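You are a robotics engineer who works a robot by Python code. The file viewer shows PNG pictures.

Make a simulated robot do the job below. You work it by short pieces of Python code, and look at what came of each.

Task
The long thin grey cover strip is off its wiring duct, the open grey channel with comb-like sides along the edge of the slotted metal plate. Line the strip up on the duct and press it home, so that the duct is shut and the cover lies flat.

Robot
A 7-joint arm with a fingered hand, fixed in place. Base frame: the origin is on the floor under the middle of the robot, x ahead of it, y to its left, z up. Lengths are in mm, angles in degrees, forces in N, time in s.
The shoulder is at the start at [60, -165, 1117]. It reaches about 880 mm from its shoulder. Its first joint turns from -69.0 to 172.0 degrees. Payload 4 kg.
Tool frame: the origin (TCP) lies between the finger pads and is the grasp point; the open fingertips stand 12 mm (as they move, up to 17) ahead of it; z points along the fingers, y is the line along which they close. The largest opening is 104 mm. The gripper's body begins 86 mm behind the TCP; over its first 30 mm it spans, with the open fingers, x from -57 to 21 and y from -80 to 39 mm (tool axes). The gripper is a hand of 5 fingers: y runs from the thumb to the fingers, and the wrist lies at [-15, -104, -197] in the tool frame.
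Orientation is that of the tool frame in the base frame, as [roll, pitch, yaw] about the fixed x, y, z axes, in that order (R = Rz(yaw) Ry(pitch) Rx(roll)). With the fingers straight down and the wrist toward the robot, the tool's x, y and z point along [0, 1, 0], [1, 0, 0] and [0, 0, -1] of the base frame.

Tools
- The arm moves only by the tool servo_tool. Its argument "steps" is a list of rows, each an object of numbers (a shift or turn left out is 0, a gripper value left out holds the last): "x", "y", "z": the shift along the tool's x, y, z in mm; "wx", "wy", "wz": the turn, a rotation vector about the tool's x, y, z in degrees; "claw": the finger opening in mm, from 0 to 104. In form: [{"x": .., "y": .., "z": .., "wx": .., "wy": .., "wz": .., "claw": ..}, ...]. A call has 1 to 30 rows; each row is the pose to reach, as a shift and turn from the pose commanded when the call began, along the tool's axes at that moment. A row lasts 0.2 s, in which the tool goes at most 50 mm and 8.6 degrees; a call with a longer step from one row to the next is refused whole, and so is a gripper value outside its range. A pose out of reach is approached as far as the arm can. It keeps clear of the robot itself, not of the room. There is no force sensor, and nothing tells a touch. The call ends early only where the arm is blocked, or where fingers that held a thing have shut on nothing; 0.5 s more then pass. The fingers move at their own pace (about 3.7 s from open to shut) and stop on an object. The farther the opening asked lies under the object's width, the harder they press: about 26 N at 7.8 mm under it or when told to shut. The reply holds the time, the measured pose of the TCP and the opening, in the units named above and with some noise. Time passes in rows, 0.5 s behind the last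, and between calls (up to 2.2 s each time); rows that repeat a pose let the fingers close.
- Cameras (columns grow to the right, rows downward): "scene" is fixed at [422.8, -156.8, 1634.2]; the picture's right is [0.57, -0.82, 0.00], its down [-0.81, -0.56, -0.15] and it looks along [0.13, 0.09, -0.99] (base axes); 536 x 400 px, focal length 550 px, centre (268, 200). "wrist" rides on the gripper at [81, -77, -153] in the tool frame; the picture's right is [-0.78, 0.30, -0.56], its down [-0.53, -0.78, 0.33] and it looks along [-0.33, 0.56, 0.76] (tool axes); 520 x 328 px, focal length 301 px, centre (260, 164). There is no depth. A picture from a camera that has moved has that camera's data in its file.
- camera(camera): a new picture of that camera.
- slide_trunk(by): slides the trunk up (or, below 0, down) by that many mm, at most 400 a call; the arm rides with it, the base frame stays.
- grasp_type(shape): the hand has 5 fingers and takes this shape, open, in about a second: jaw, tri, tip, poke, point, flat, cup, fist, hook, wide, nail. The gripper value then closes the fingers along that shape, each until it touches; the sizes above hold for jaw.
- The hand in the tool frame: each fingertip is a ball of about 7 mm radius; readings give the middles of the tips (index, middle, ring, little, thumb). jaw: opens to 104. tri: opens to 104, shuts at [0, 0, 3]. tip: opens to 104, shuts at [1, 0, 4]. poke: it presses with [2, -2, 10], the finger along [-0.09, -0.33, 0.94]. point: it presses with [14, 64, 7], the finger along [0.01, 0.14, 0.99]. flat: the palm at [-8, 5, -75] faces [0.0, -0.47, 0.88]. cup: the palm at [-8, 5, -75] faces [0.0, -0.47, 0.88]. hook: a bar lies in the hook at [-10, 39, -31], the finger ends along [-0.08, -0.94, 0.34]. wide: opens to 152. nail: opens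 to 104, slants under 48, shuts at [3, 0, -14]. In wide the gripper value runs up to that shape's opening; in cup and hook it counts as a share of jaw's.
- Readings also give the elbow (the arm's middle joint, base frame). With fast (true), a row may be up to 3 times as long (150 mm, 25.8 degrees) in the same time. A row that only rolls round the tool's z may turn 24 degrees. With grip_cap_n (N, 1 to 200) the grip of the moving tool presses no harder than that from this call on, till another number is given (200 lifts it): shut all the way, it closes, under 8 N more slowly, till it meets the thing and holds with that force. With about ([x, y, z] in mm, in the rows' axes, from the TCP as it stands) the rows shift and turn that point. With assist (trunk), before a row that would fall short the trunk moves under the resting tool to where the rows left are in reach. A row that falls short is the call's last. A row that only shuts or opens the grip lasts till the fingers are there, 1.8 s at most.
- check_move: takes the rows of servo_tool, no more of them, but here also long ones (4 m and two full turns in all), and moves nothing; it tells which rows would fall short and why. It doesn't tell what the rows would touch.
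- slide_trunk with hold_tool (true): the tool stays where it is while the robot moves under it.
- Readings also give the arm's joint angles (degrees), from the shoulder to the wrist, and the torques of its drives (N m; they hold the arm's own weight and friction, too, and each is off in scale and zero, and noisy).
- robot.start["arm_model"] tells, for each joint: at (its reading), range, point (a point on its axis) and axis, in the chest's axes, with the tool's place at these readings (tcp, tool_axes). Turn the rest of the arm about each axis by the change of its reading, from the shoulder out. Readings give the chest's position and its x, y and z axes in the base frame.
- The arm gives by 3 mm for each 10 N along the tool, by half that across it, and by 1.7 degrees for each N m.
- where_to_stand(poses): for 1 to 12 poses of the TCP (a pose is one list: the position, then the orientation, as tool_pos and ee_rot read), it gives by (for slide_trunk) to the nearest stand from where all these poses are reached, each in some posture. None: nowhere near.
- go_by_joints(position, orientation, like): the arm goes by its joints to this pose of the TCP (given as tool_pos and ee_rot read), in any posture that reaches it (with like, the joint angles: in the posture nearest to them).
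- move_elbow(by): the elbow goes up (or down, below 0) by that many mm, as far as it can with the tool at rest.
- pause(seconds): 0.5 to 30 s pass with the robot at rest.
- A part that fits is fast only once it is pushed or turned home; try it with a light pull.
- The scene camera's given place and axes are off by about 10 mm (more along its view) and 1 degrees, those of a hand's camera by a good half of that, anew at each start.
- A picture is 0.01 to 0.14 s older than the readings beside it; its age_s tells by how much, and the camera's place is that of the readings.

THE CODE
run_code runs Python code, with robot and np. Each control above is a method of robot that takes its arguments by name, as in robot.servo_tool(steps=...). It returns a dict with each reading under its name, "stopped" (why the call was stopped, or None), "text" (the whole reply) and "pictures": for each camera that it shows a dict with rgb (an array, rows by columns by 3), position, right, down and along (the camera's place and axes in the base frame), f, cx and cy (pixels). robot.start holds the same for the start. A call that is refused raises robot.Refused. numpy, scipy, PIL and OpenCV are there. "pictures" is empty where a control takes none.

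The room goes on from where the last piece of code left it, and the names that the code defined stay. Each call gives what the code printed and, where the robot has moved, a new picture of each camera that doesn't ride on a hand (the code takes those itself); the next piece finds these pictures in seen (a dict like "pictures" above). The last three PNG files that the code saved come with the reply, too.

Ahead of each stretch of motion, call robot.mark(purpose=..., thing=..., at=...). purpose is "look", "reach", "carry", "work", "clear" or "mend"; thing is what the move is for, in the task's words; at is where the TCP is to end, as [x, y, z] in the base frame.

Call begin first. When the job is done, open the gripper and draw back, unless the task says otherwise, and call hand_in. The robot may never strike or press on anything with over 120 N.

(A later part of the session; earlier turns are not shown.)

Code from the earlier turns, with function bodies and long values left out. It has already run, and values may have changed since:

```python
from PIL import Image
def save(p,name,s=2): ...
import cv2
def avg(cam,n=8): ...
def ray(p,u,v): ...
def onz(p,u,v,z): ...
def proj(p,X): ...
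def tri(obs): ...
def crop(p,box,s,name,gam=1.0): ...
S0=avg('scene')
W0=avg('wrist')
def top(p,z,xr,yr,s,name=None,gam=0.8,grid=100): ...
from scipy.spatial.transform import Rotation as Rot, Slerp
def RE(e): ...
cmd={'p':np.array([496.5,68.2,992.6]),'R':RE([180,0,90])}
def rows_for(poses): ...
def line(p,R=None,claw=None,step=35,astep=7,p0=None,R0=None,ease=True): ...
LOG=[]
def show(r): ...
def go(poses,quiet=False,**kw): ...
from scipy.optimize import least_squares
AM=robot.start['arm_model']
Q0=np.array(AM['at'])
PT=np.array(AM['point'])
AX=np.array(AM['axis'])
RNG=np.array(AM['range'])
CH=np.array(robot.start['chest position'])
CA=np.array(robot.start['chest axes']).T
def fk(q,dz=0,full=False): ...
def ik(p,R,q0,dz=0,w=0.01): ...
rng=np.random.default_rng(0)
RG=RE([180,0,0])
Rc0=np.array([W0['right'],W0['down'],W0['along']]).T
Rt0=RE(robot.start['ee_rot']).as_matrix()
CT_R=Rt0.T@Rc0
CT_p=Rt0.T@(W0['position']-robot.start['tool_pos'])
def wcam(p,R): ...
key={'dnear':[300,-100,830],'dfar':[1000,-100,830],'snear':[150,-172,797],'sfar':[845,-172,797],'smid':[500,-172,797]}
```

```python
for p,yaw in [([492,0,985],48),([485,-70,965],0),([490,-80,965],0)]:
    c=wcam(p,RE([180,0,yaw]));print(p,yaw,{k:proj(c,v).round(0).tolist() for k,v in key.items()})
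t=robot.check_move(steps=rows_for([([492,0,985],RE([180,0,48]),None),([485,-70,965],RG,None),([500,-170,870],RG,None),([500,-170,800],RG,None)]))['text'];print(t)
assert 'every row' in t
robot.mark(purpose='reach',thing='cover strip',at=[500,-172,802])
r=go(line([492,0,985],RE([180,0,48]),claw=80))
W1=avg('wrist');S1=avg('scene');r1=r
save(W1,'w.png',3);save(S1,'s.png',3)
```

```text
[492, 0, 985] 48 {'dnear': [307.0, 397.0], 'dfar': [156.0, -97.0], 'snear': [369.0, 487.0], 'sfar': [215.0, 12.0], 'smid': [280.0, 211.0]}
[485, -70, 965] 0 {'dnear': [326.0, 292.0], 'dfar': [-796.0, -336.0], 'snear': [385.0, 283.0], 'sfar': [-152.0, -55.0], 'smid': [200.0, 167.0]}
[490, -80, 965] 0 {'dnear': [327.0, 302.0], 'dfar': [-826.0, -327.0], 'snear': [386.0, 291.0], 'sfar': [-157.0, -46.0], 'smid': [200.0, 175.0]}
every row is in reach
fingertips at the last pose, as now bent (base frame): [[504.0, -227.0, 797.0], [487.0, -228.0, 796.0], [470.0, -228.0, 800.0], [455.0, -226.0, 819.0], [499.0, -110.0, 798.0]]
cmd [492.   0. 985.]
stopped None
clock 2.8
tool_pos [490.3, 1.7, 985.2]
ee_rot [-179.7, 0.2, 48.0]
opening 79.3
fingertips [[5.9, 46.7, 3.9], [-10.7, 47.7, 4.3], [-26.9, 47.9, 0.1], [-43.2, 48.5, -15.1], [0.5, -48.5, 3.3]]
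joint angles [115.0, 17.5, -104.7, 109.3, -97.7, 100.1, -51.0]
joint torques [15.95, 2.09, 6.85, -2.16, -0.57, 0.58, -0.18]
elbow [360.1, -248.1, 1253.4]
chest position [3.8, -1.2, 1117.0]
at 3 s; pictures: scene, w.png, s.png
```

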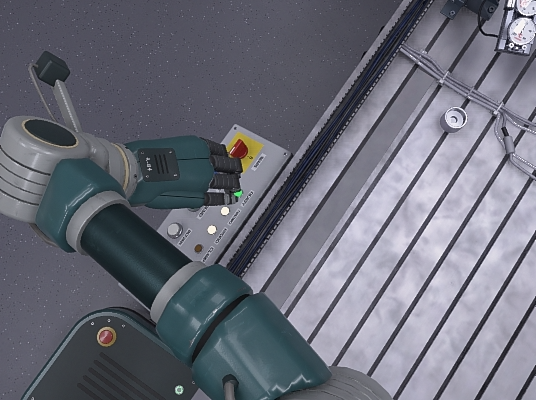

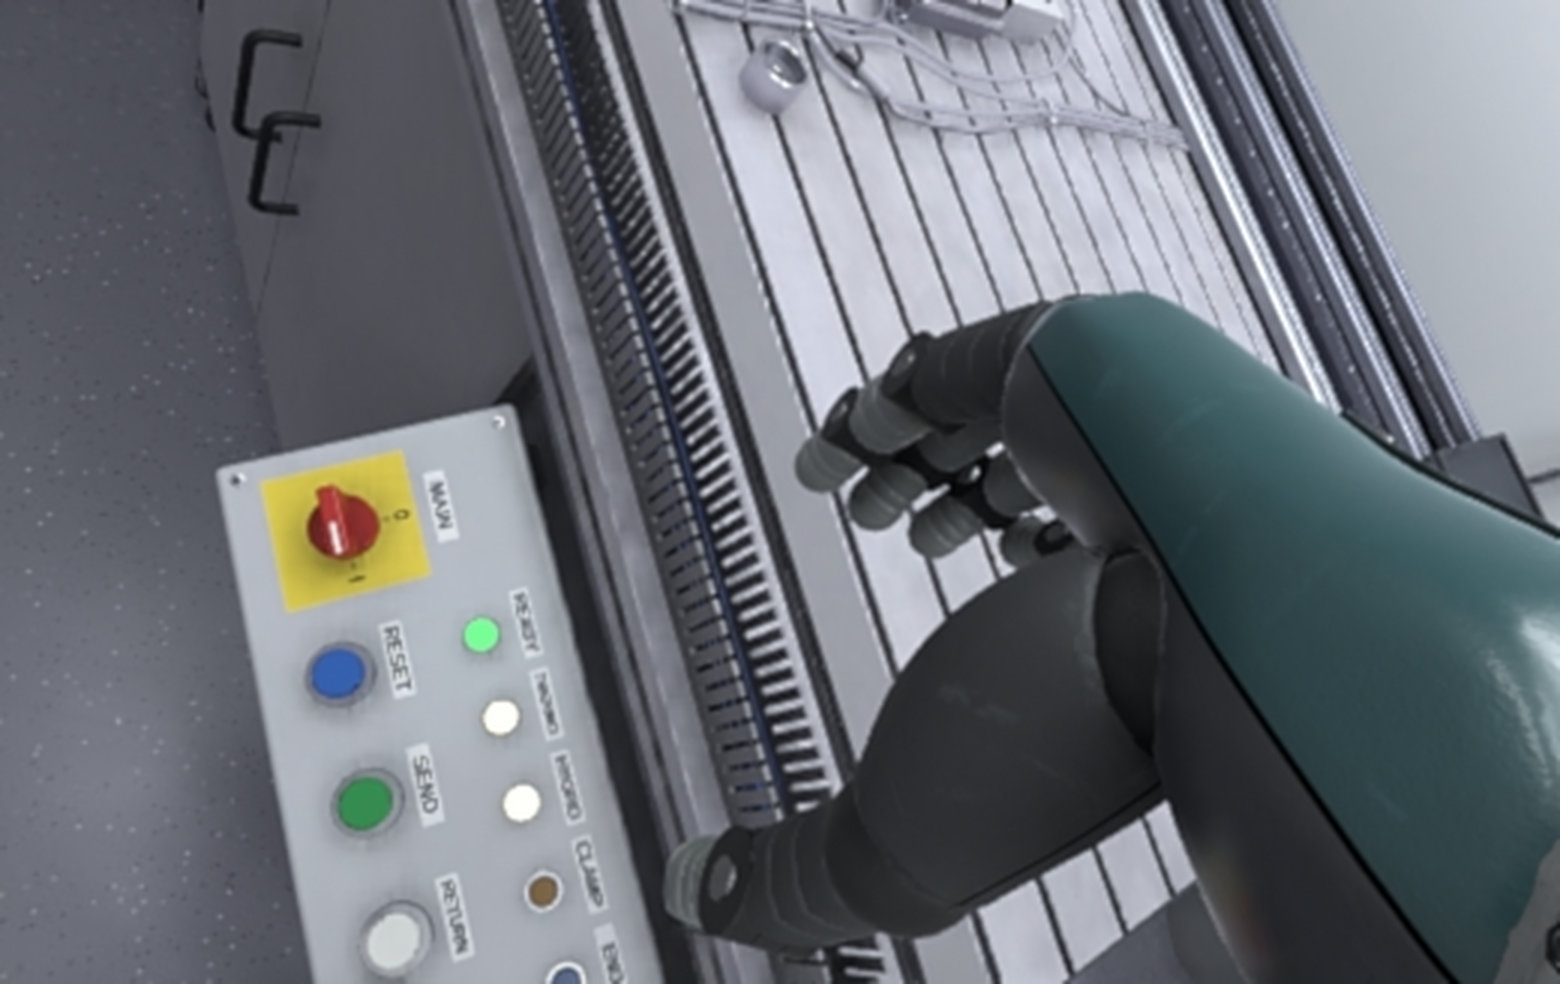

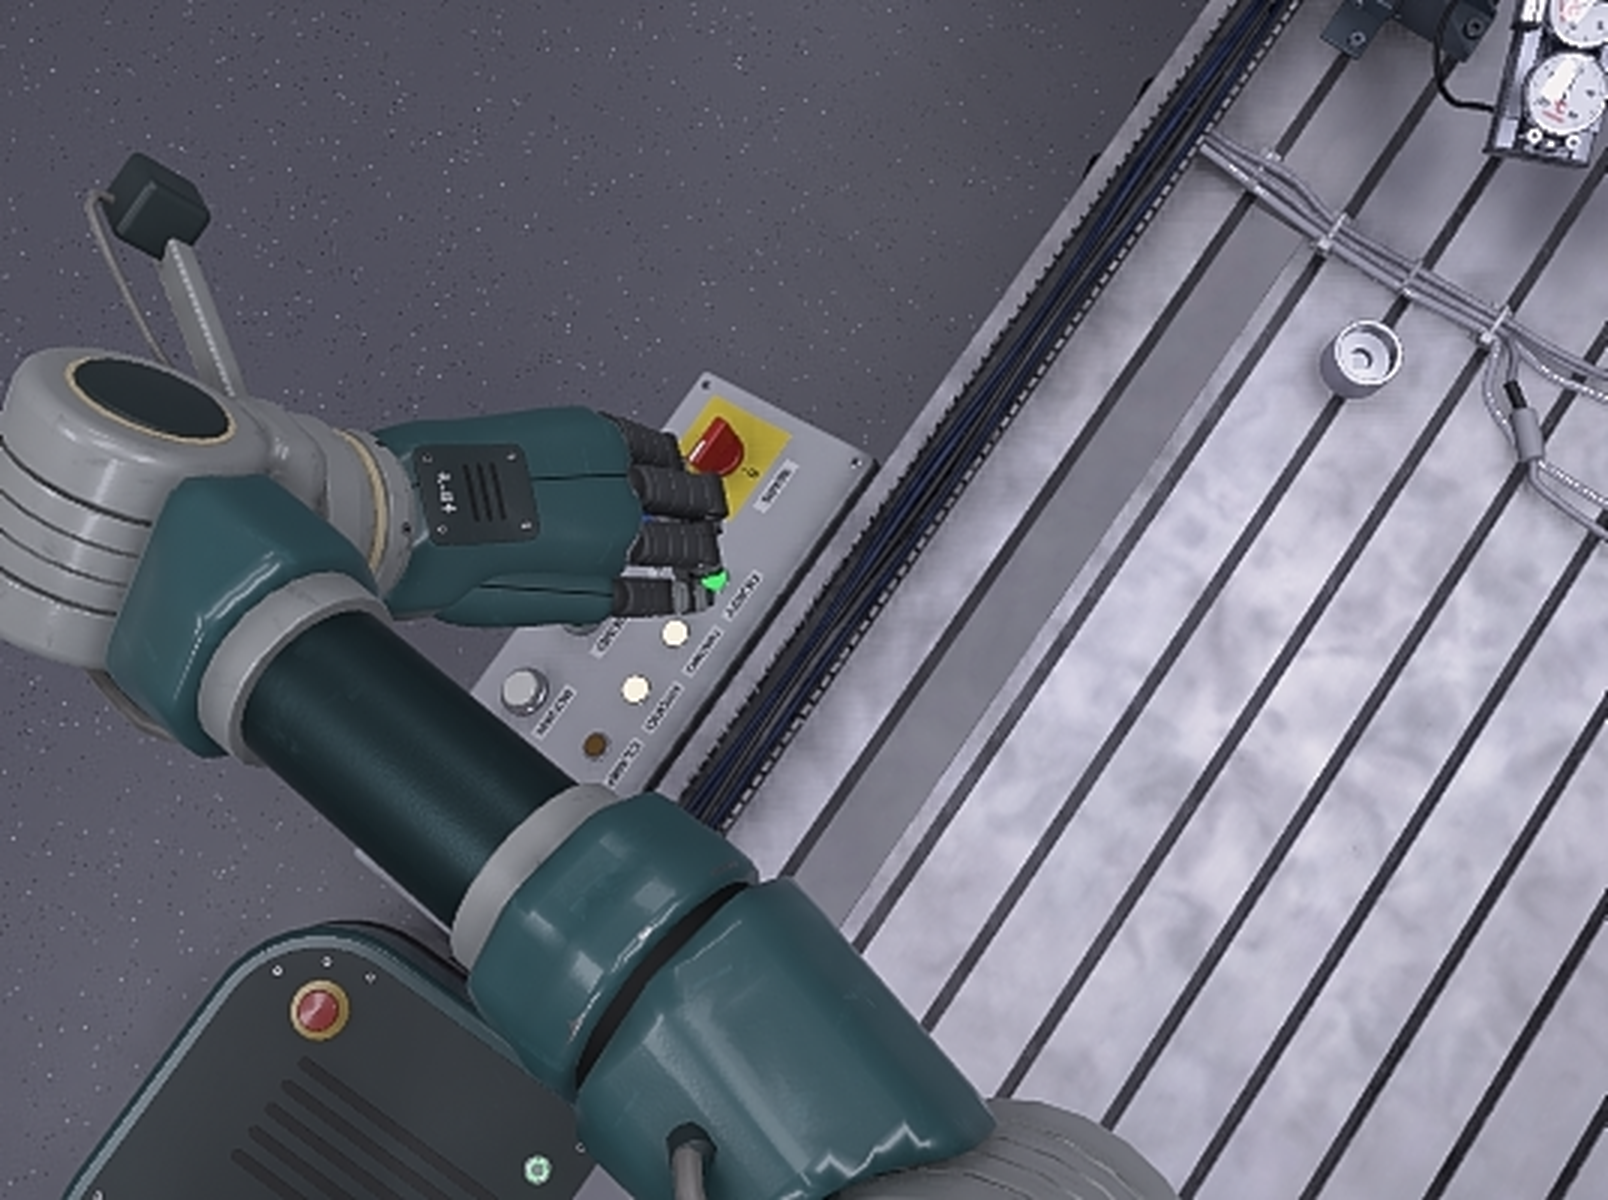

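```python
print({k:v for k,v in W1.items() if k!='rgb'})
r=go(line([487,-75,965],RG,claw=62))
W2=avg('wrist');S2=avg('scene');r2=r
print({k:v for k,v in W2.items() if k!='rgb'})
for i in range(4):
    p=robot.camera(camera='wrist')['pictures']['wrist'];print(p['position'],p['along'])
save(W2,'w.png',3);save(S2,'s.png',3)
```

```text
{'position': array([ 488.9,  113.7, 1136.9]), 'right': array([-0.2953, -0.7754,  0.5581]), 'down': array([-0.937 ,  0.1209, -0.3278]), 'along': array([ 0.1868, -0.6197, -0.7623]), 'f': 300.8, 'cx': 260.0, 'cy': 164.0, 'age_s': 0.048}
cmd [487. -75. 965.]
stopped None
clock 5.0
tool_pos [486.3, -74.0, 965.1]
ee_rot [-179.8, 0.0, 0.2]
opening 61.4
fingertips [[5.7, 37.9, 4.0], [-11.2, 37.9, 3.8], [-26.9, 38.8, 0.5], [-40.9, 35.6, -10.6], [-0.1, -39.3, 2.8]]
joint angles [120.2, 16.5, -119.0, 100.1, -74.9, 103.0, -18.5]
joint torques [16.21, 1.3, 6.35, -2.45, -0.31, 0.81, -0.24]
elbow [351.6, -244.2, 1276.5]
chest position [3.9, -1.6, 1117.7]
{'position': array([ 566.8,    3.5, 1116.1]), 'right': array([-0.7753, -0.3   ,  0.5558]), 'down': array([-0.5375,  0.7755, -0.3313]), 'along': array([-0.3316, -0.5556, -0.7625]), 'f': 300.8, 'cx': 260.0, 'cy': 164.0, 'age_s': 0.019}
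[ 566.8    3.5 1116.1] [-0.3316 -0.5556 -0.7625]
[ 566.8    3.5 1116.1] [-0.3316 -0.5556 -0.7625]
[ 566.8    3.5 1116.1] [-0.3316 -0.5556 -0.7625]
[ 566.8    3.5 1116.1] [-0.3316 -0.5556 -0.7625]
at 5 s; pictures: scene, w.png, s.png
```

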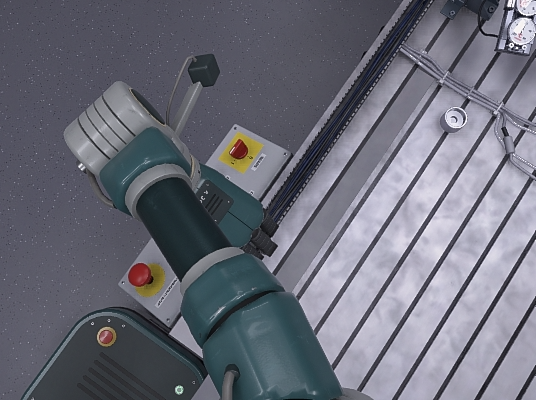

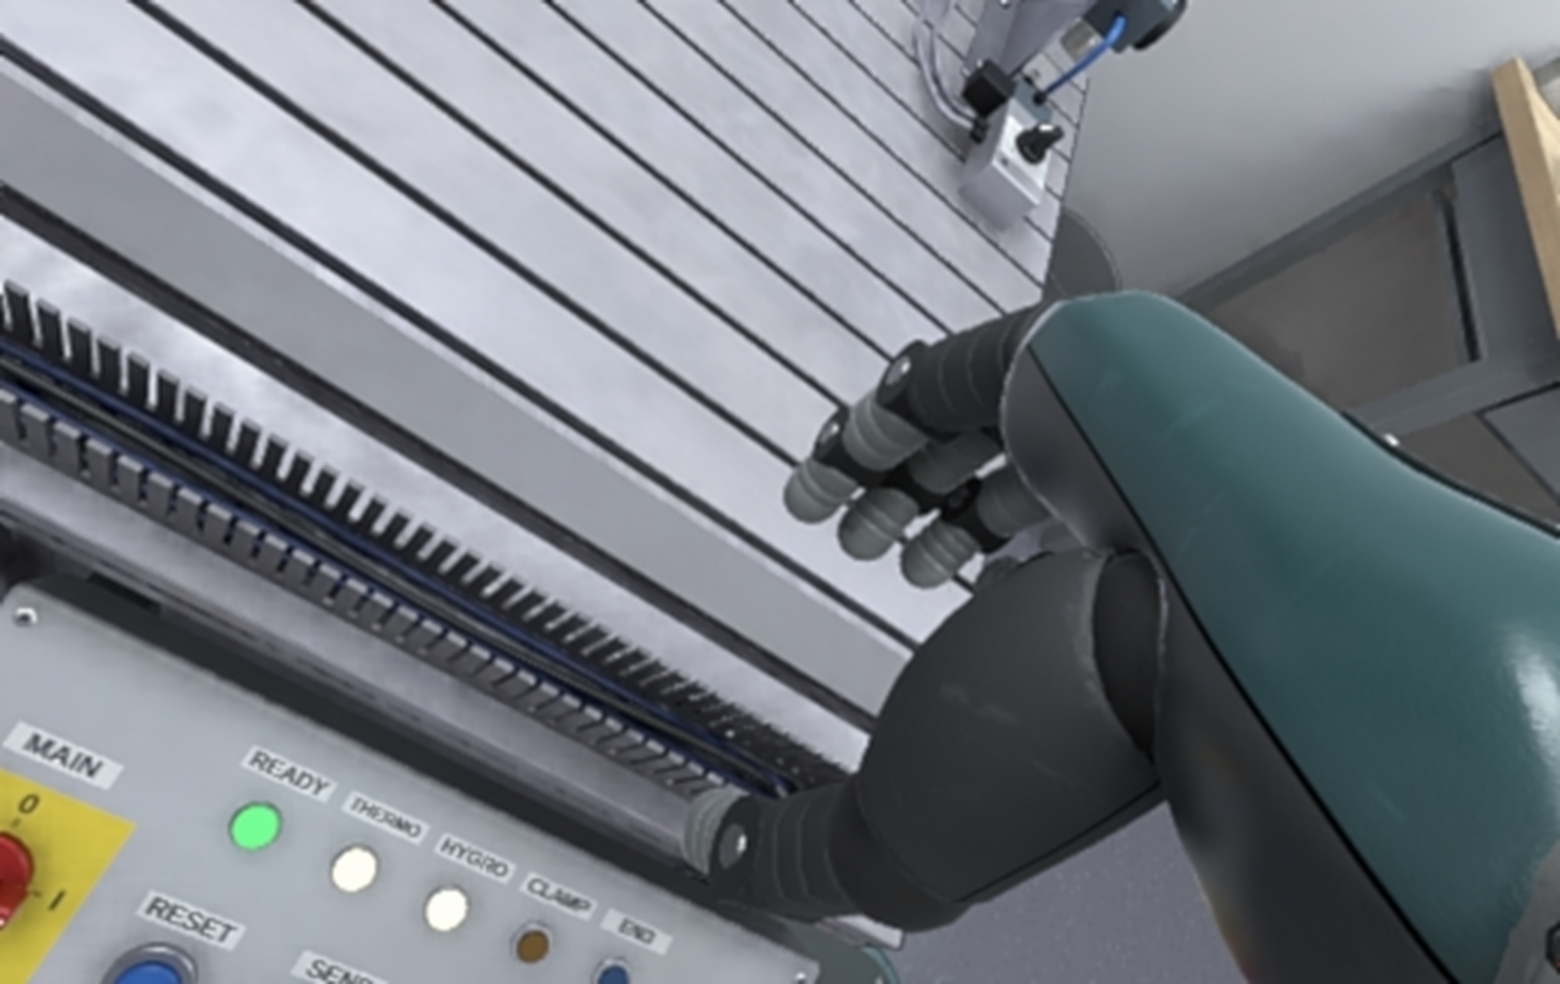

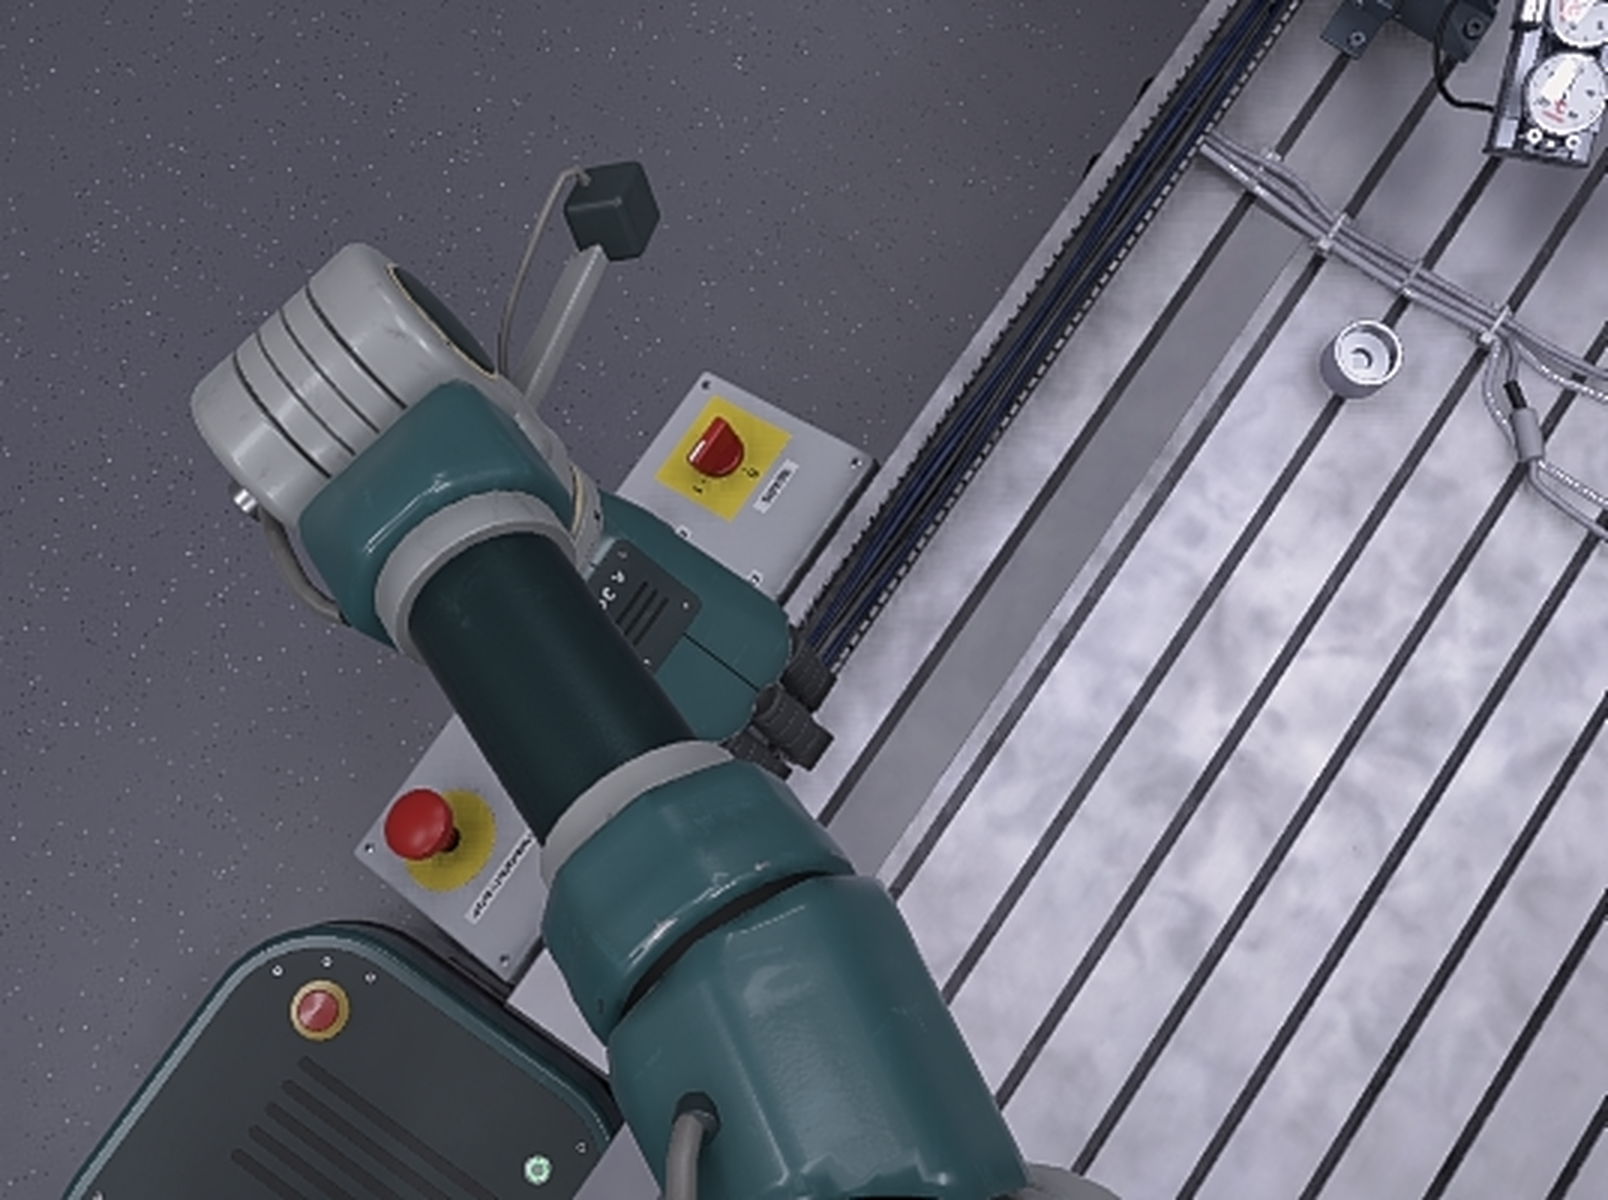

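```python
from scipy import ndimage as ndi
def blob(p,U,V,rad):
    a=np.asarray(p['rgb'],float);s=4;u,v=U/3,V/3
    g=np.arange(-rad*s,rad*s+1)/s
    GX,GY=np.meshgrid(u+g,v+g)
    P=np.stack([ndi.map_coordinates(a[...,c],[GY-0.5,GX-0.5],order=3,mode='nearest') for c in range(3)],-1)
    c=P[rad*s-2:rad*s+3,rad*s-2:rad*s+3].mean((0,1));d=np.linalg.norm(P-c,axis=-1)
    bg=np.median(np.r_[d[0],d[-1],d[:,0],d[:,-1]])
    L,_=ndi.label(d<bg*0.5);m=L==L[rad*s,rad*s]
    return GX[m].mean(),GY[m].mean()
V={'S':S0,'W0':W0,'W1':W1,'W2':W2}
F={'ready':{'S':(714,579),'W0':(662,761),'W1':(481,635),'W2':(255,826)},
 'thermo':{'S':(675,632),'W0':(631,836),'W1':(500,717),'W2':(354,869)},
 'hygro':{'S':(636,689),'W0':(599,920),'W1':(521,802),'W2':(446,909)},
 'clamp':{'S':(595,746),'W1':(543,891),'W2':(533,945)},
 'blue':{'S':(637,530),'W0':(548,713),'W1':(337,673)},
 'green':{'S':(579,609),'W0':(494,826),'W1':(364,803)}}
OBS=[]
for n,d in F.items():
    for k,(U,Vv) in d.items():
        u,v=blob(V[k],U,Vv,9 if k=='S' else 13);OBS.append((n,k,u,v,1.0 if n not in('blue','green') else 0.4));print(n,k,round(u*3-U,1),round(v*3-Vv,1),end='; ')
G={'sc1':{'S':(706,384),'W0':(582,540),'W1':(238,480)},'sc2':{'S':(856,462),'W0':(779,613),'W1':(499,422),'W2':(24,616)},
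 'y1':{'S':(791,436),'W0':(700,590),'W1':(402,451)},'y2':{'S':(731,521),'W0':(658,689),'W1':(430,574),'W2':(135,825)},
 'y3':{'S':(656,479),'W0':(549,650),'W1':(287,611)},'y4':{'S':(714,395),'W0':(596,552),'W1':(261,482)},
 'tie2':{'S':(1489,337),'W1':(809,26)},'corner':{'S':(506,1003),'W2':(901,948)}}
for n,d in G.items():
    for k,(U,Vv) in d.items(): OBS.append((n,k,U/3,Vv/3,0.5 if n not in ('tie2','corner') else 0.25))
for n in list(F)+list(G):
    o=[(V[k],u,v) for m,k,u,v,w in OBS if m==n and k!='S']
    if len(o)>1: X,e=tri(o);print(n,X.round(1),e)
top(W1,790,(250,1000),(-450,50),2,'a.png');top(W2,790,(100,850),(-450,50),2,'b.png');top(S0,790,(250,1000),(-450,50),2,'c.png')
```

```text
ready S 0.5 -0.5; ready W0 0.2 -0.7; ready W1 0.2 -0.1; ready W2 0.2 1.5; thermo S 0.1 1.0; thermo W0 1.9 0.4; thermo W1 1.1 0.3; thermo W2 0.4 1.4; hygro S -0.6 0.0; hygro W0 0.8 0.7; hygro W1 0.9 1.1; hygro W2 0.7 0.9; clamp S 0.6 -0.1; clamp W1 0.3 0.6; clamp W2 -0.5 1.9; blue S -1.9 -1.1; blue W0 -0.9 2.5; blue W1 0.8 0.8; green S 2.2 2.4; green W0 -1.0 1.2; green W1 0.3 0.4; ready [543.4 -23.8 735.5] [array([1.1, 1.8]), array([-0.4,  0.3]), array([-3.,  1.])]
thermo [506.2 -23.7 736.1] [array([1.1, 1.9]), array([-0.4,  0.2]), array([-2.6,  1. ])]
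hygro [468.9 -23.8 735.9] [array([1.2, 2. ]), array([-0.5,  0.1]), array([-2.3,  1. ])]
clamp [430.9 -24.8 736.6] [array([0.7, 0.4]), array([-0.9,  0.3])]
blue [544.6  32.2 712.2] [array([0.7, 0.9]), array([-1.4, -0.2])]
green [489.4  32.7 713.7] [array([0.8, 0.9]), array([-1.5, -0.1])]
sc1 [640.8  53.2 698.7] [array([0.8, 1. ]), array([-1.7, -0.5])]
sc2 [639.6 -51.8 746.5] [array([0.9, 1.9]), array([-0.5, -0. ]), array([-3.8,  0.8])]
y1 [634.9  -8.3 733. ] [array([0.7, 0.8]), array([-1.3, -0.3])]
y2 [576.4 -11.  727.1] [array([1. , 1.9]), array([-0.3,  0.3]), array([-3.8,  1.2])]
y3 [577.2  44.1 702.1] [array([0.4, 0.5]), array([-0.8, -0.2])]
y4 [637.2  44.7 702.6] [array([0.6, 0.8]), array([-1.3, -0.4])]
at 5 s; pictures: a.png, b.png, c.png
```

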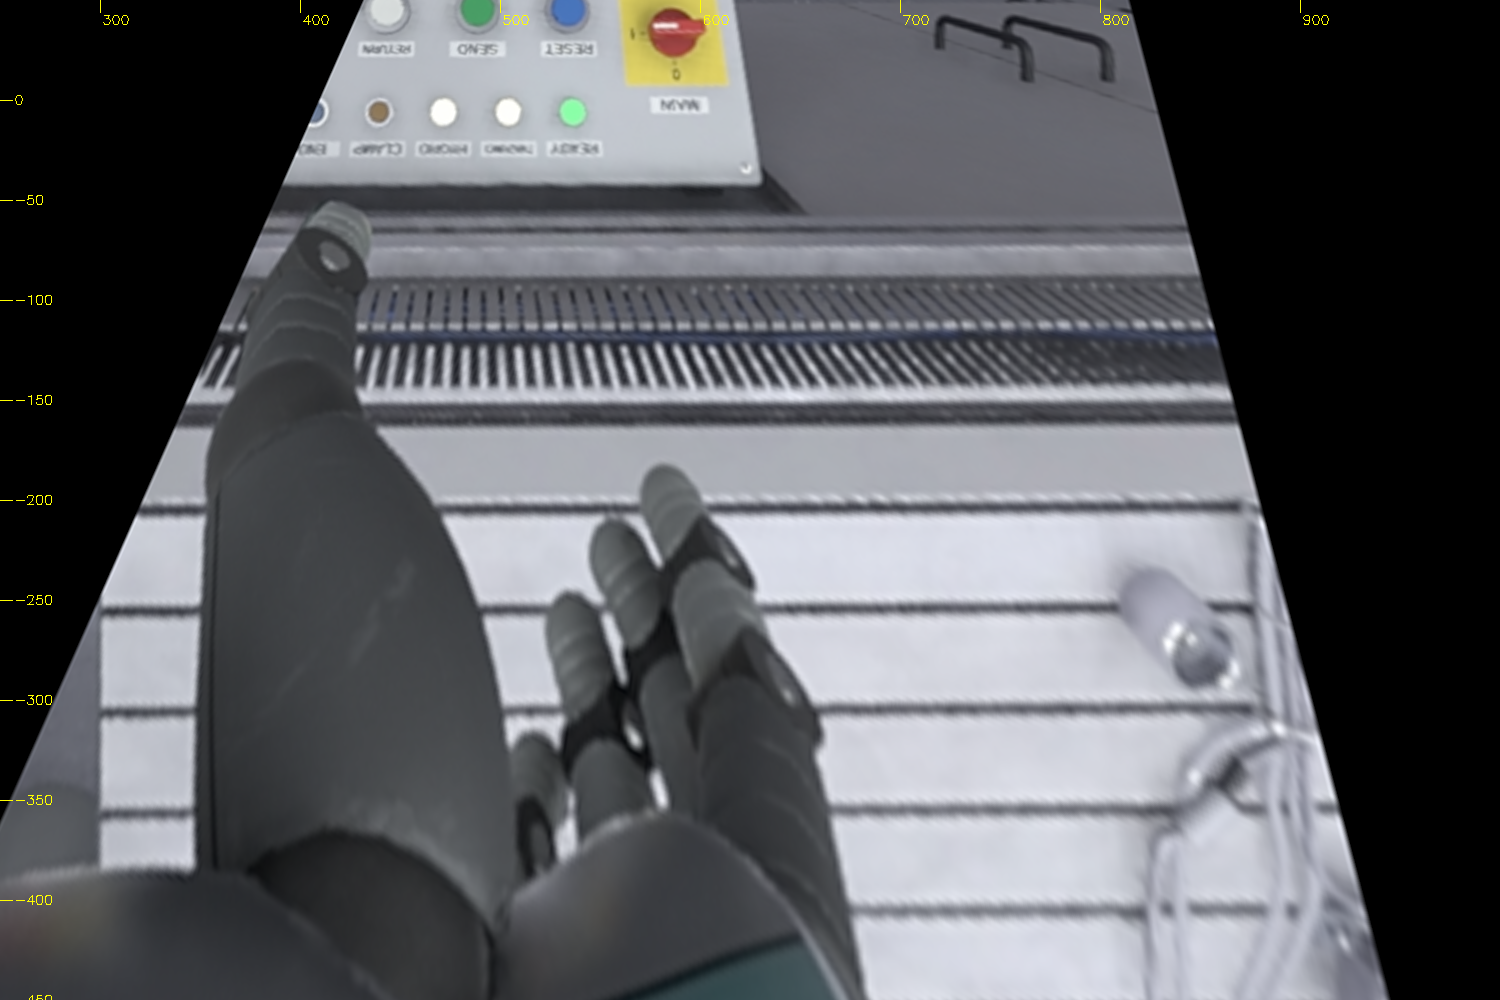

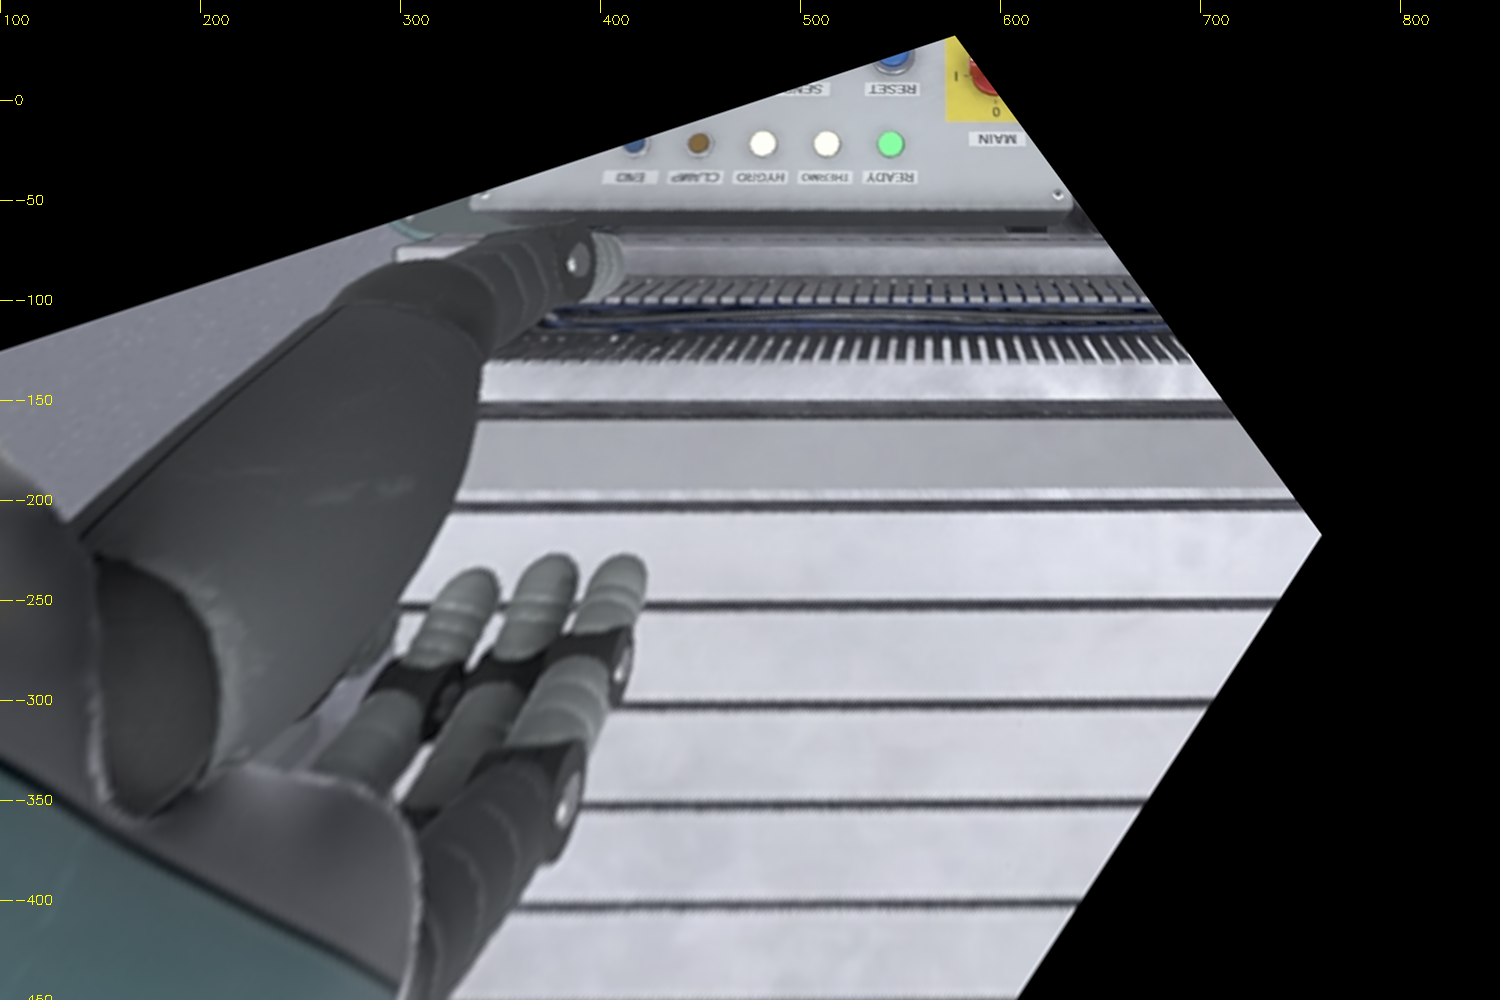

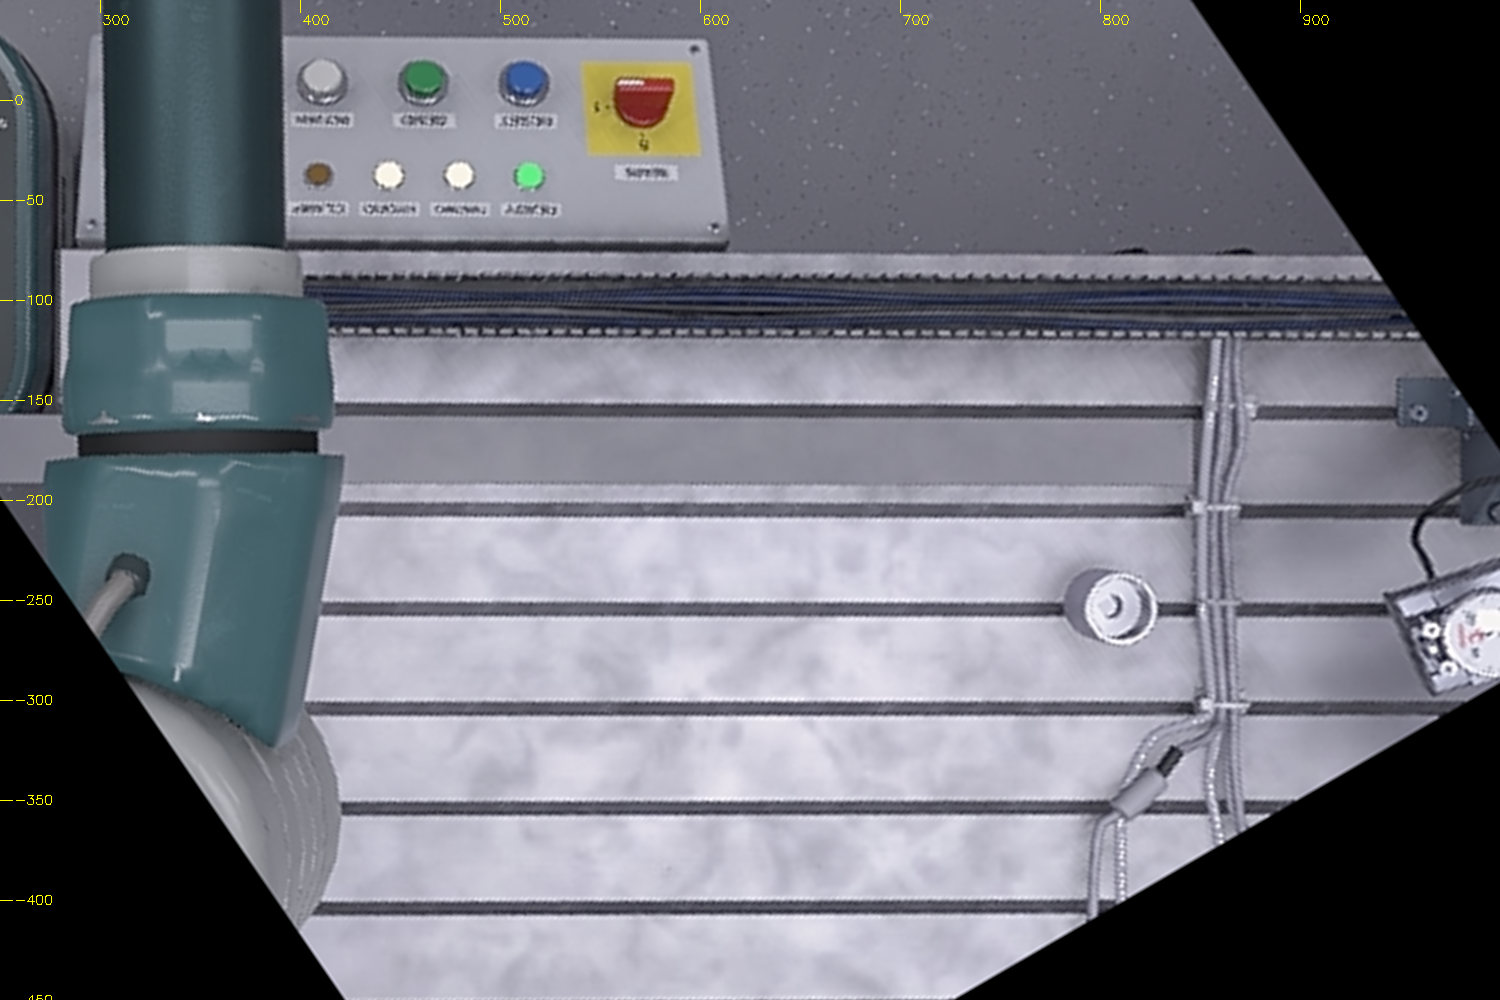

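```python
def gray(p): return np.asarray(p['rgb'],float).mean(-1)
def samp(p,P):
    uv=proj(p,P);return ndi.map_coordinates(gray(p),[uv[...,1]-0.5,uv[...,0]-0.5],order=1,cval=np.nan)
def prof(p,x0,x1,ys,z):
    X,Y=np.meshgrid(np.arange(x0,x1,0.5),ys);return samp(p,np.stack([X,Y,np.full_like(X,z)],-1)).mean(1)
def slotobs(name,p,spec,z=790,y0=-153.5):
    out=[]
    for k,xs in spec:
        for x in xs:
            ys=y0-50*k+np.arange(-9,9.01,0.25) if k>1 else y0-50*k+np.arange(-7,7.01,0.25)
            g=prof(p,x-10,x+10,ys,z)
            if np.isnan(g).any(): continue
            bg=min(g[:6].mean(),g[-6:].mean());w=np.clip(bg-g-0.25*(bg-g.min()),0,None)
            if bg-g.min()<40: continue
            y=(w*ys).sum()/w.sum();u,v=proj(p,[x,y,z]);out.append((name,k,u,v))
    return out
SL=slotobs('S',S0,[(k,range(440,780,40)) for k in range(1,7)])
SL+=slotobs('W1',W1,[(2,[325,640,680,720,760,790]),(3,[325,690,730,770,810]),(4,[325,690,730,770,800]),(5,[700,740,780])])
SL+=slotobs('W2',W2,[(k,range(440,720,40)) for k in range(1,7)]+[(1,[360,400])])
SL+=slotobs('W0',W0,[(2,[540]),(3,[560,600]),(4,[575])])
print(len(SL),[ (n,sum(s[0]==n for s in SL)) for n in V])
def adj(p,d,dw=None):
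    M=np.array([p['right'],p['down'],p['along']]).T;U_,_,Vt=np.linalg.svd(M);M=U_@Vt
    q=dict(p);q['position']=np.array(p['position'])+M@d[:3];M=M@Rot.from_rotvec(d[3:6],degrees=True).as_matrix()
    if dw is not None:
        q['position']=q['position']+dw[:3];M=Rot.from_rotvec(dw[3:],degrees=True).as_matrix()@M
    q['right'],q['down'],q['along']=M.T;return q
def bundle():
    names=sorted({o[0] for o in OBS});wv=[k for k in V if k!='S']
    X0=np.array([tri([(V[k],u,v) for m,k,u,v,w in OBS if m==n])[0] for n in names])
    nb=16+6*len(wv)
    def cams(x):
        C={'S':adj(V['S'],x[0:6])}
        for i,k in enumerate(wv): C[k]=adj(V[k],x[6:12],x[16+6*i:22+6*i])
        return C
    def f(x):
        C=cams(x);zp,y0,pit,sl=x[12:16];X=x[nb:].reshape(-1,3);r=[]
        for n,k,u,v,w in OBS: r+=list((proj(C[k],X[names.index(n)])-[u,v])*w/0.25)
        for k,i,u,v in SL:
            P=onz(C[k],u,v,zp);r.append((P[1]-(y0-pit*i+sl*1e-3*(P[0]-600)))/0.3)
        r+=list(x[0:3]/10)+list(x[3:6]/1)+list(x[6:9]/5)+list(x[9:12]/0.6)+[(pit-50)/0.1]
        for i in range(len(wv)): r+=list(x[16+6*i:19+6*i]/0.5)+list(x[19+6*i:22+6*i]/0.1)
        return np.array(r)
    s=least_squares(f,np.r_[np.zeros(12),790,-153,50,0,np.zeros(6*len(wv)),X0.ravel()],loss='soft_l1')
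    sd=np.sqrt(np.diag(np.linalg.inv(s.jac.T@s.jac)))
    np.set_printoptions(suppress=True,precision=2,linewidth=150)
    print('rms',np.sqrt(np.mean(s.fun**2)));print(s.x[:16]);print(sd[:16]);print(s.x[16:nb].reshape(-1,6))
    for n,X in zip(names,s.x[nb:].reshape(-1,3)): print(n,X,end='; ')
    return s.x,cams(s.x)
BX,C=bundle()
```

```text
112 [('S', 51), ('W0', 4), ('W1', 19), ('W2', 38)]
rms 0.26797773966725713
[   2.86   -2.55   -0.87    1.14    0.29   -0.01   -1.19    2.64   -1.53   -0.05   -0.2     0.3   788.24 -150.2    50.     -3.44]
[3.3  3.67 4.81 0.22 0.22 0.51 2.77 2.03 3.7  0.29 0.2  0.39 4.93 1.82 0.1  8.92]
[[-0.05  0.01  0.22 -0.04 -0.   -0.02]
 [ 0.03 -0.06 -0.48  0.05 -0.01 -0.01]
 [ 0.01  0.05  0.15 -0.02 -0.    0.03]]
blue [542.97  34.25 707.06]; clamp [428.96 -22.27 726.88]; corner [299.28 -69.78 788.98]; green [487.49  33.36 701.74]; hygro [467.05 -22.34 727.51]; ready [542.95 -22.74 727.12]; sc1 [641.44  54.42 690.18]; sc2 [641.09 -51.83 737.98]; thermo [505.04 -22.44 727.7 ]; tie2 [ 873.86 -298.08  798.07]; y1 [637.19  -9.97 719.84]; y2 [576.67  -9.96 718.32]; y3 [577.13  45.17 691.93]; y4 [637.83  45.85 694.04];
at 5 s; pictures: none, as the robot has not moved
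```

```python
def tips(r): return np.array(r['tool_pos'])+RE(r['ee_rot']).apply(np.array(r['fingertips']))
def ovl(c,r,box,s):
    a=np.clip(c['rgb'],0,255)[box[1]:box[3],box[0]:box[2]];a=(255*(a/255)**0.7).astype(np.uint8)
    a=cv2.resize(a,None,fx=s,fy=s,interpolation=cv2.INTER_CUBIC)
    for T in tips(r):
        u,v=(proj(c,T)-box[:2])*s;rad=7*c['f']/((T-c['position'])@c['along'])*s
        cv2.circle(a,(int(u),int(v)),int(rad),(255,0,0),1);print(round(u),round(v),round(rad),end=' | ')
    print();return a
Image.fromarray(ovl(C['W2'],r2,(210,120,360,320),7)).save('a.png')
Image.fromarray(ovl(C['W1'],r1,(210,120,360,320),7)).save('b.png')
import matplotlib
```

```text
432 301 71 | 561 389 69 | 697 451 68 | 866 516 70 | 232 1091 88 | 
460 246 69 | 582 327 67 | 722 393 66 | 939 426 68 | 190 1225 91 | 
Traceback (most recent call last):
  File "code11", line 12, in <module>
    import matplotlib
ModuleNotFoundError: No module named 'matplotlib'
at 5 s; pictures: a.png, b.png
```

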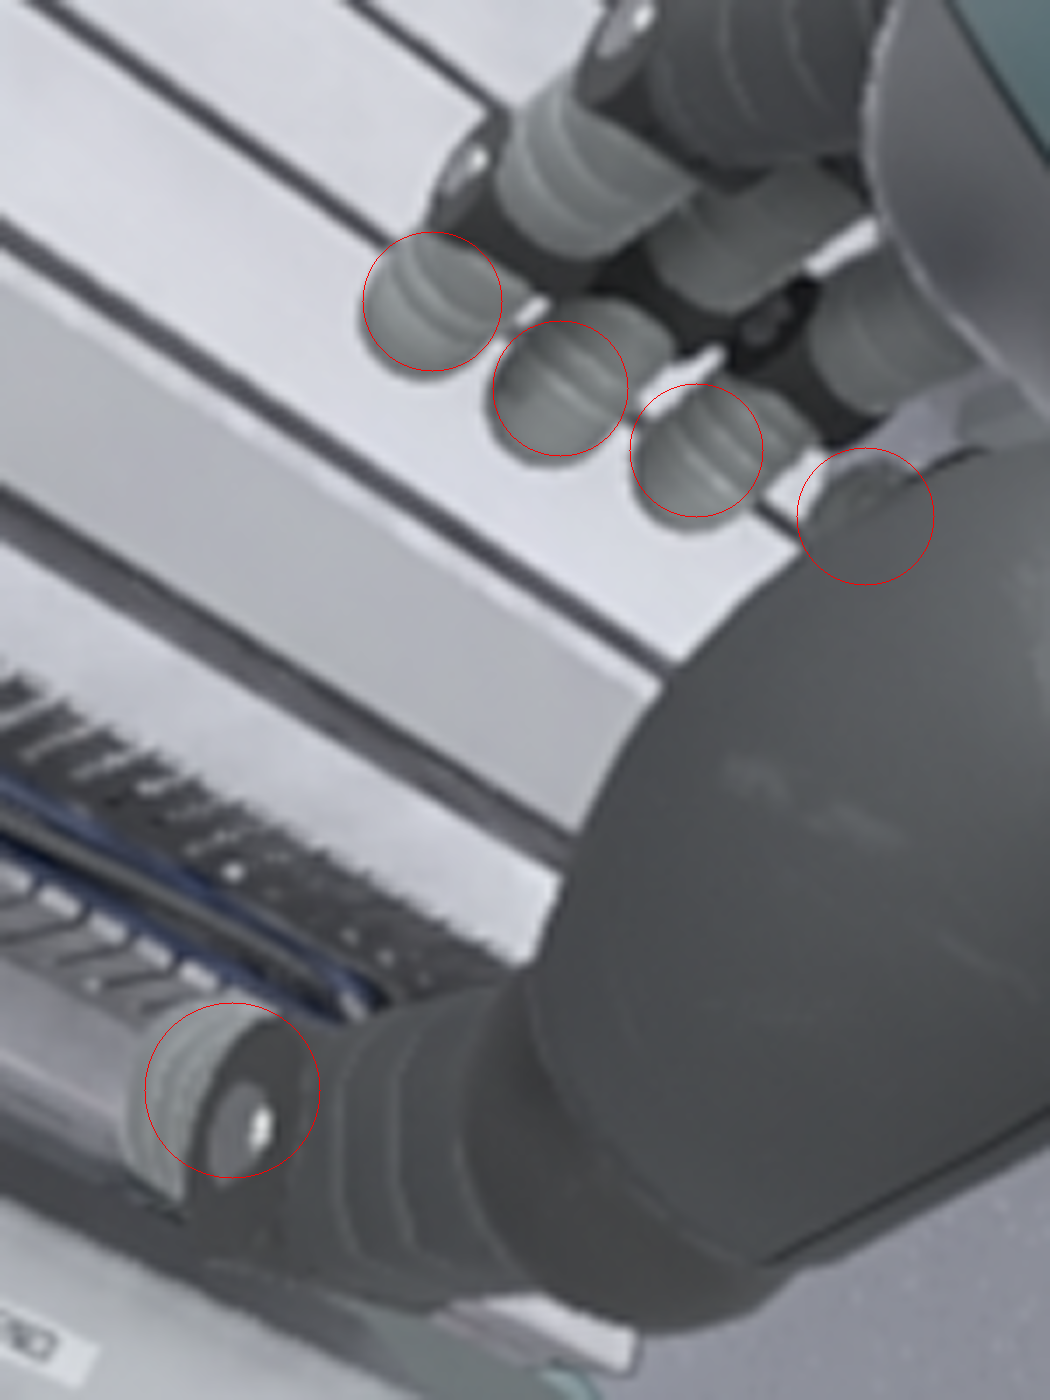

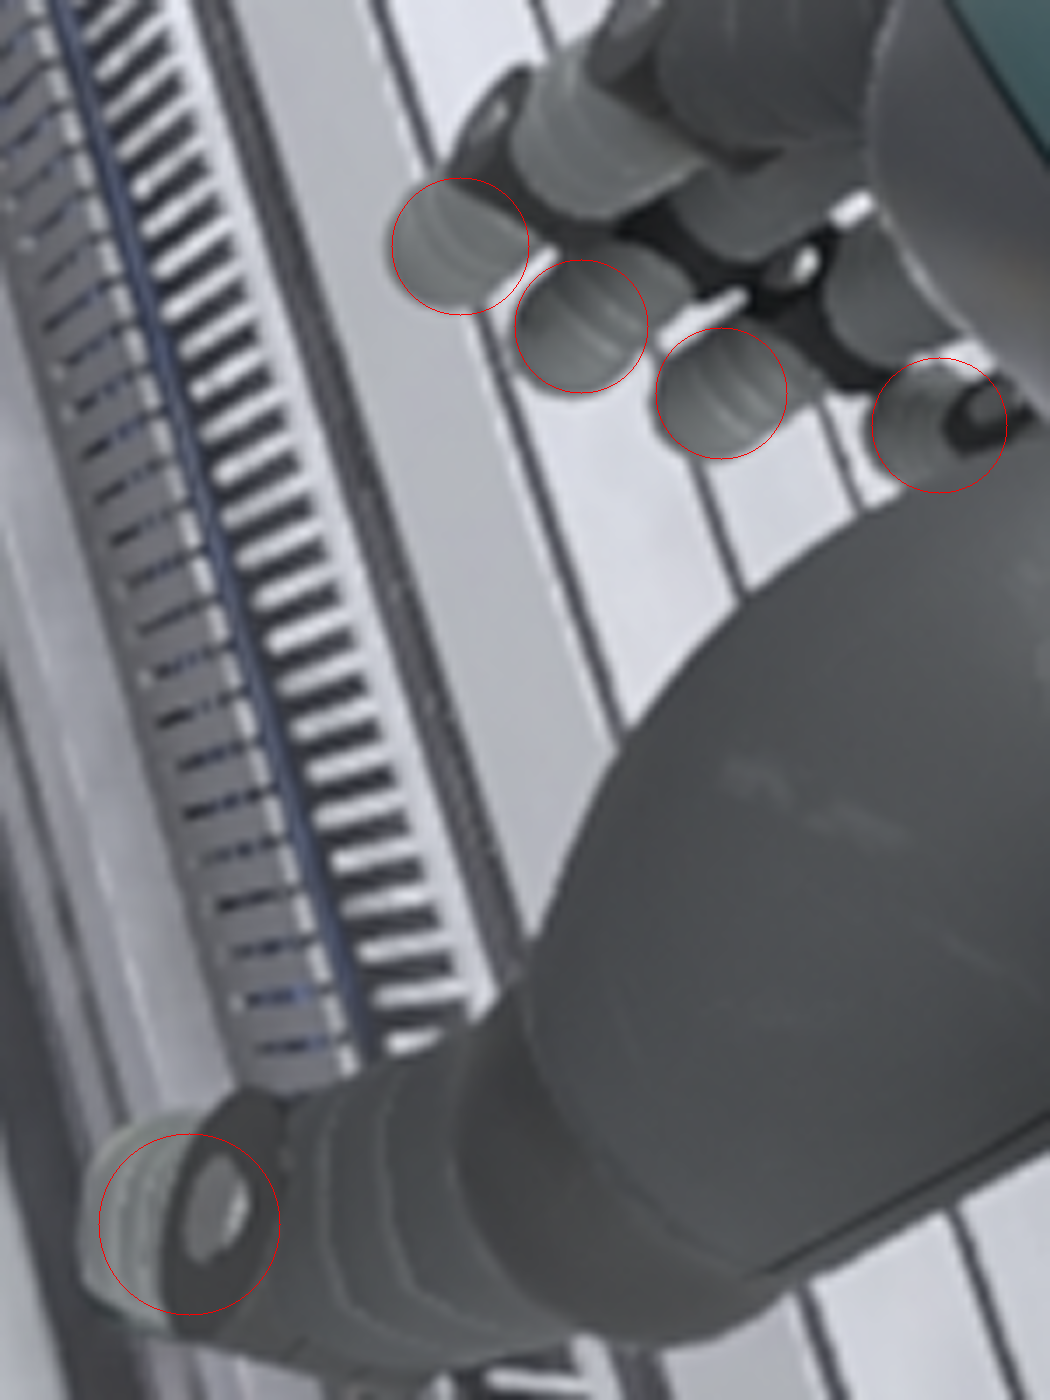

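```python
FT=[]
for k,r,pts in [('W2',r2,{0:(428,310),1:(555,398),2:(695,465),4:(222,1095)}),('W1',r1,{0:(457,248),1:(578,334),2:(718,402),4:(185,1215)})]:
    for i,(U,Vv) in pts.items(): FT.append((k,tips(r)[i],210+U/7,120+Vv/7,1.5 if i==4 else 0.8))
def bundle():
    names=sorted({o[0] for o in OBS});wv=[k for k in V if k!='S']
    X0=np.array([tri([(V[k],u,v) for m,k,u,v,w in OBS if m==n])[0] for n in names])
    nb=16+6*len(wv)
    def cams(x):
        C={'S':adj(V['S'],x[0:6])}
        for i,k in enumerate(wv): C[k]=adj(V[k],x[6:12],x[16+6*i:22+6*i])
        return C
    def f(x):
        C=cams(x);zp,y0,pit,sl=x[12:16];X=x[nb:].reshape(-1,3);r=[]
        for n,k,u,v,w in OBS: r+=list((proj(C[k],X[names.index(n)])-[u,v])*w/0.2)
        for k,i,u,v in SL:
            P=onz(C[k],u,v,zp);r.append((P[1]-(y0-pit*i+sl*1e-3*(P[0]-600)))/0.25)
        for k,T,u,v,sg in FT: r+=list((proj(adj(V[k],x[6:12]),T)-[u,v])/sg)
        r+=list(x[0:3]/10)+list(x[3:6]/1)+list(x[6:9]/4)+list(x[9:12]/0.5)+[(pit-50)/0.1]
        for i in range(len(wv)): r+=list(x[16+6*i:19+6*i]/0.4)+list(x[19+6*i:22+6*i]/0.1)
        return np.array(r)
    s=least_squares(f,np.r_[np.zeros(12),790,-153,50,0,np.zeros(6*len(wv)),X0.ravel()],loss='soft_l1')
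    sd=np.sqrt(np.diag(np.linalg.inv(s.jac.T@s.jac)))
    print('rms',np.sqrt(np.mean(s.fun**2)));print(s.x[:16]);print(sd[:16]);print(s.x[16:nb].reshape(-1,6))
    return s.x,cams(s.x)
BX,C=bundle();ZP=BX[12]
def plot(curves,xr,name,yr=(0,255),W=1500,H=600,tick=10):
    a=np.full((H,W,3),255,np.uint8)
    for x in np.arange(np.ceil(xr[0]/tick)*tick,xr[1],tick):
        u=int((x-xr[0])/(xr[1]-xr[0])*W);cv2.line(a,(u,0),(u,H),(220,220,220),1);cv2.putText(a,str(int(x)),(u+2,H-6),0,0.45,(0,0,0),1)
    for (x,y),col in zip(curves,[(0,0,0),(255,0,0),(0,160,0),(0,0,255),(200,0,200),(0,180,180)]):
        m=np.isfinite(y);P=np.stack([(x[m]-xr[0])/(xr[1]-xr[0])*W,H-(y[m]-yr[0])/(yr[1]-yr[0])*H],-1).astype(np.int32)
        cv2.polylines(a,[P],False,col,1,cv2.LINE_AA)
    Image.fromarray(a).save(name)
ys=np.arange(-215,-55,0.25)
plot([(ys,prof(C[k],510,560,ys,ZP)) for k in('S','W1','W2')],(-215,-55),'a.png')
for k in C: print(k,C[k]['position'])
```

```text
rms 0.36382780501299344
[   3.7    -3.04   -2.06    1.16    0.23   -0.27   -0.73    2.47   -2.73    0.09   -0.3     0.1   789.19 -149.57   50.01    1.09]
[2.71 3.02 1.56 0.18 0.18 0.3  0.47 0.72 1.09 0.18 0.13 0.23 1.22 1.13 0.1  5.24]
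[[-0.04 -0.02  0.18 -0.05  0.   -0.04]
 [-0.   -0.13 -0.46  0.04 -0.01 -0.02]
 [ 0.04  0.16  0.14 -0.01 -0.01  0.03]]
S [ 427.11 -158.33 1636.7 ]
W0 [ 416.51  149.44 1143.94]
W1 [ 486.29  116.12 1137.31]
W2 [ 566.98    7.3  1117.1 ]
at 5 s; pictures: a.png
```

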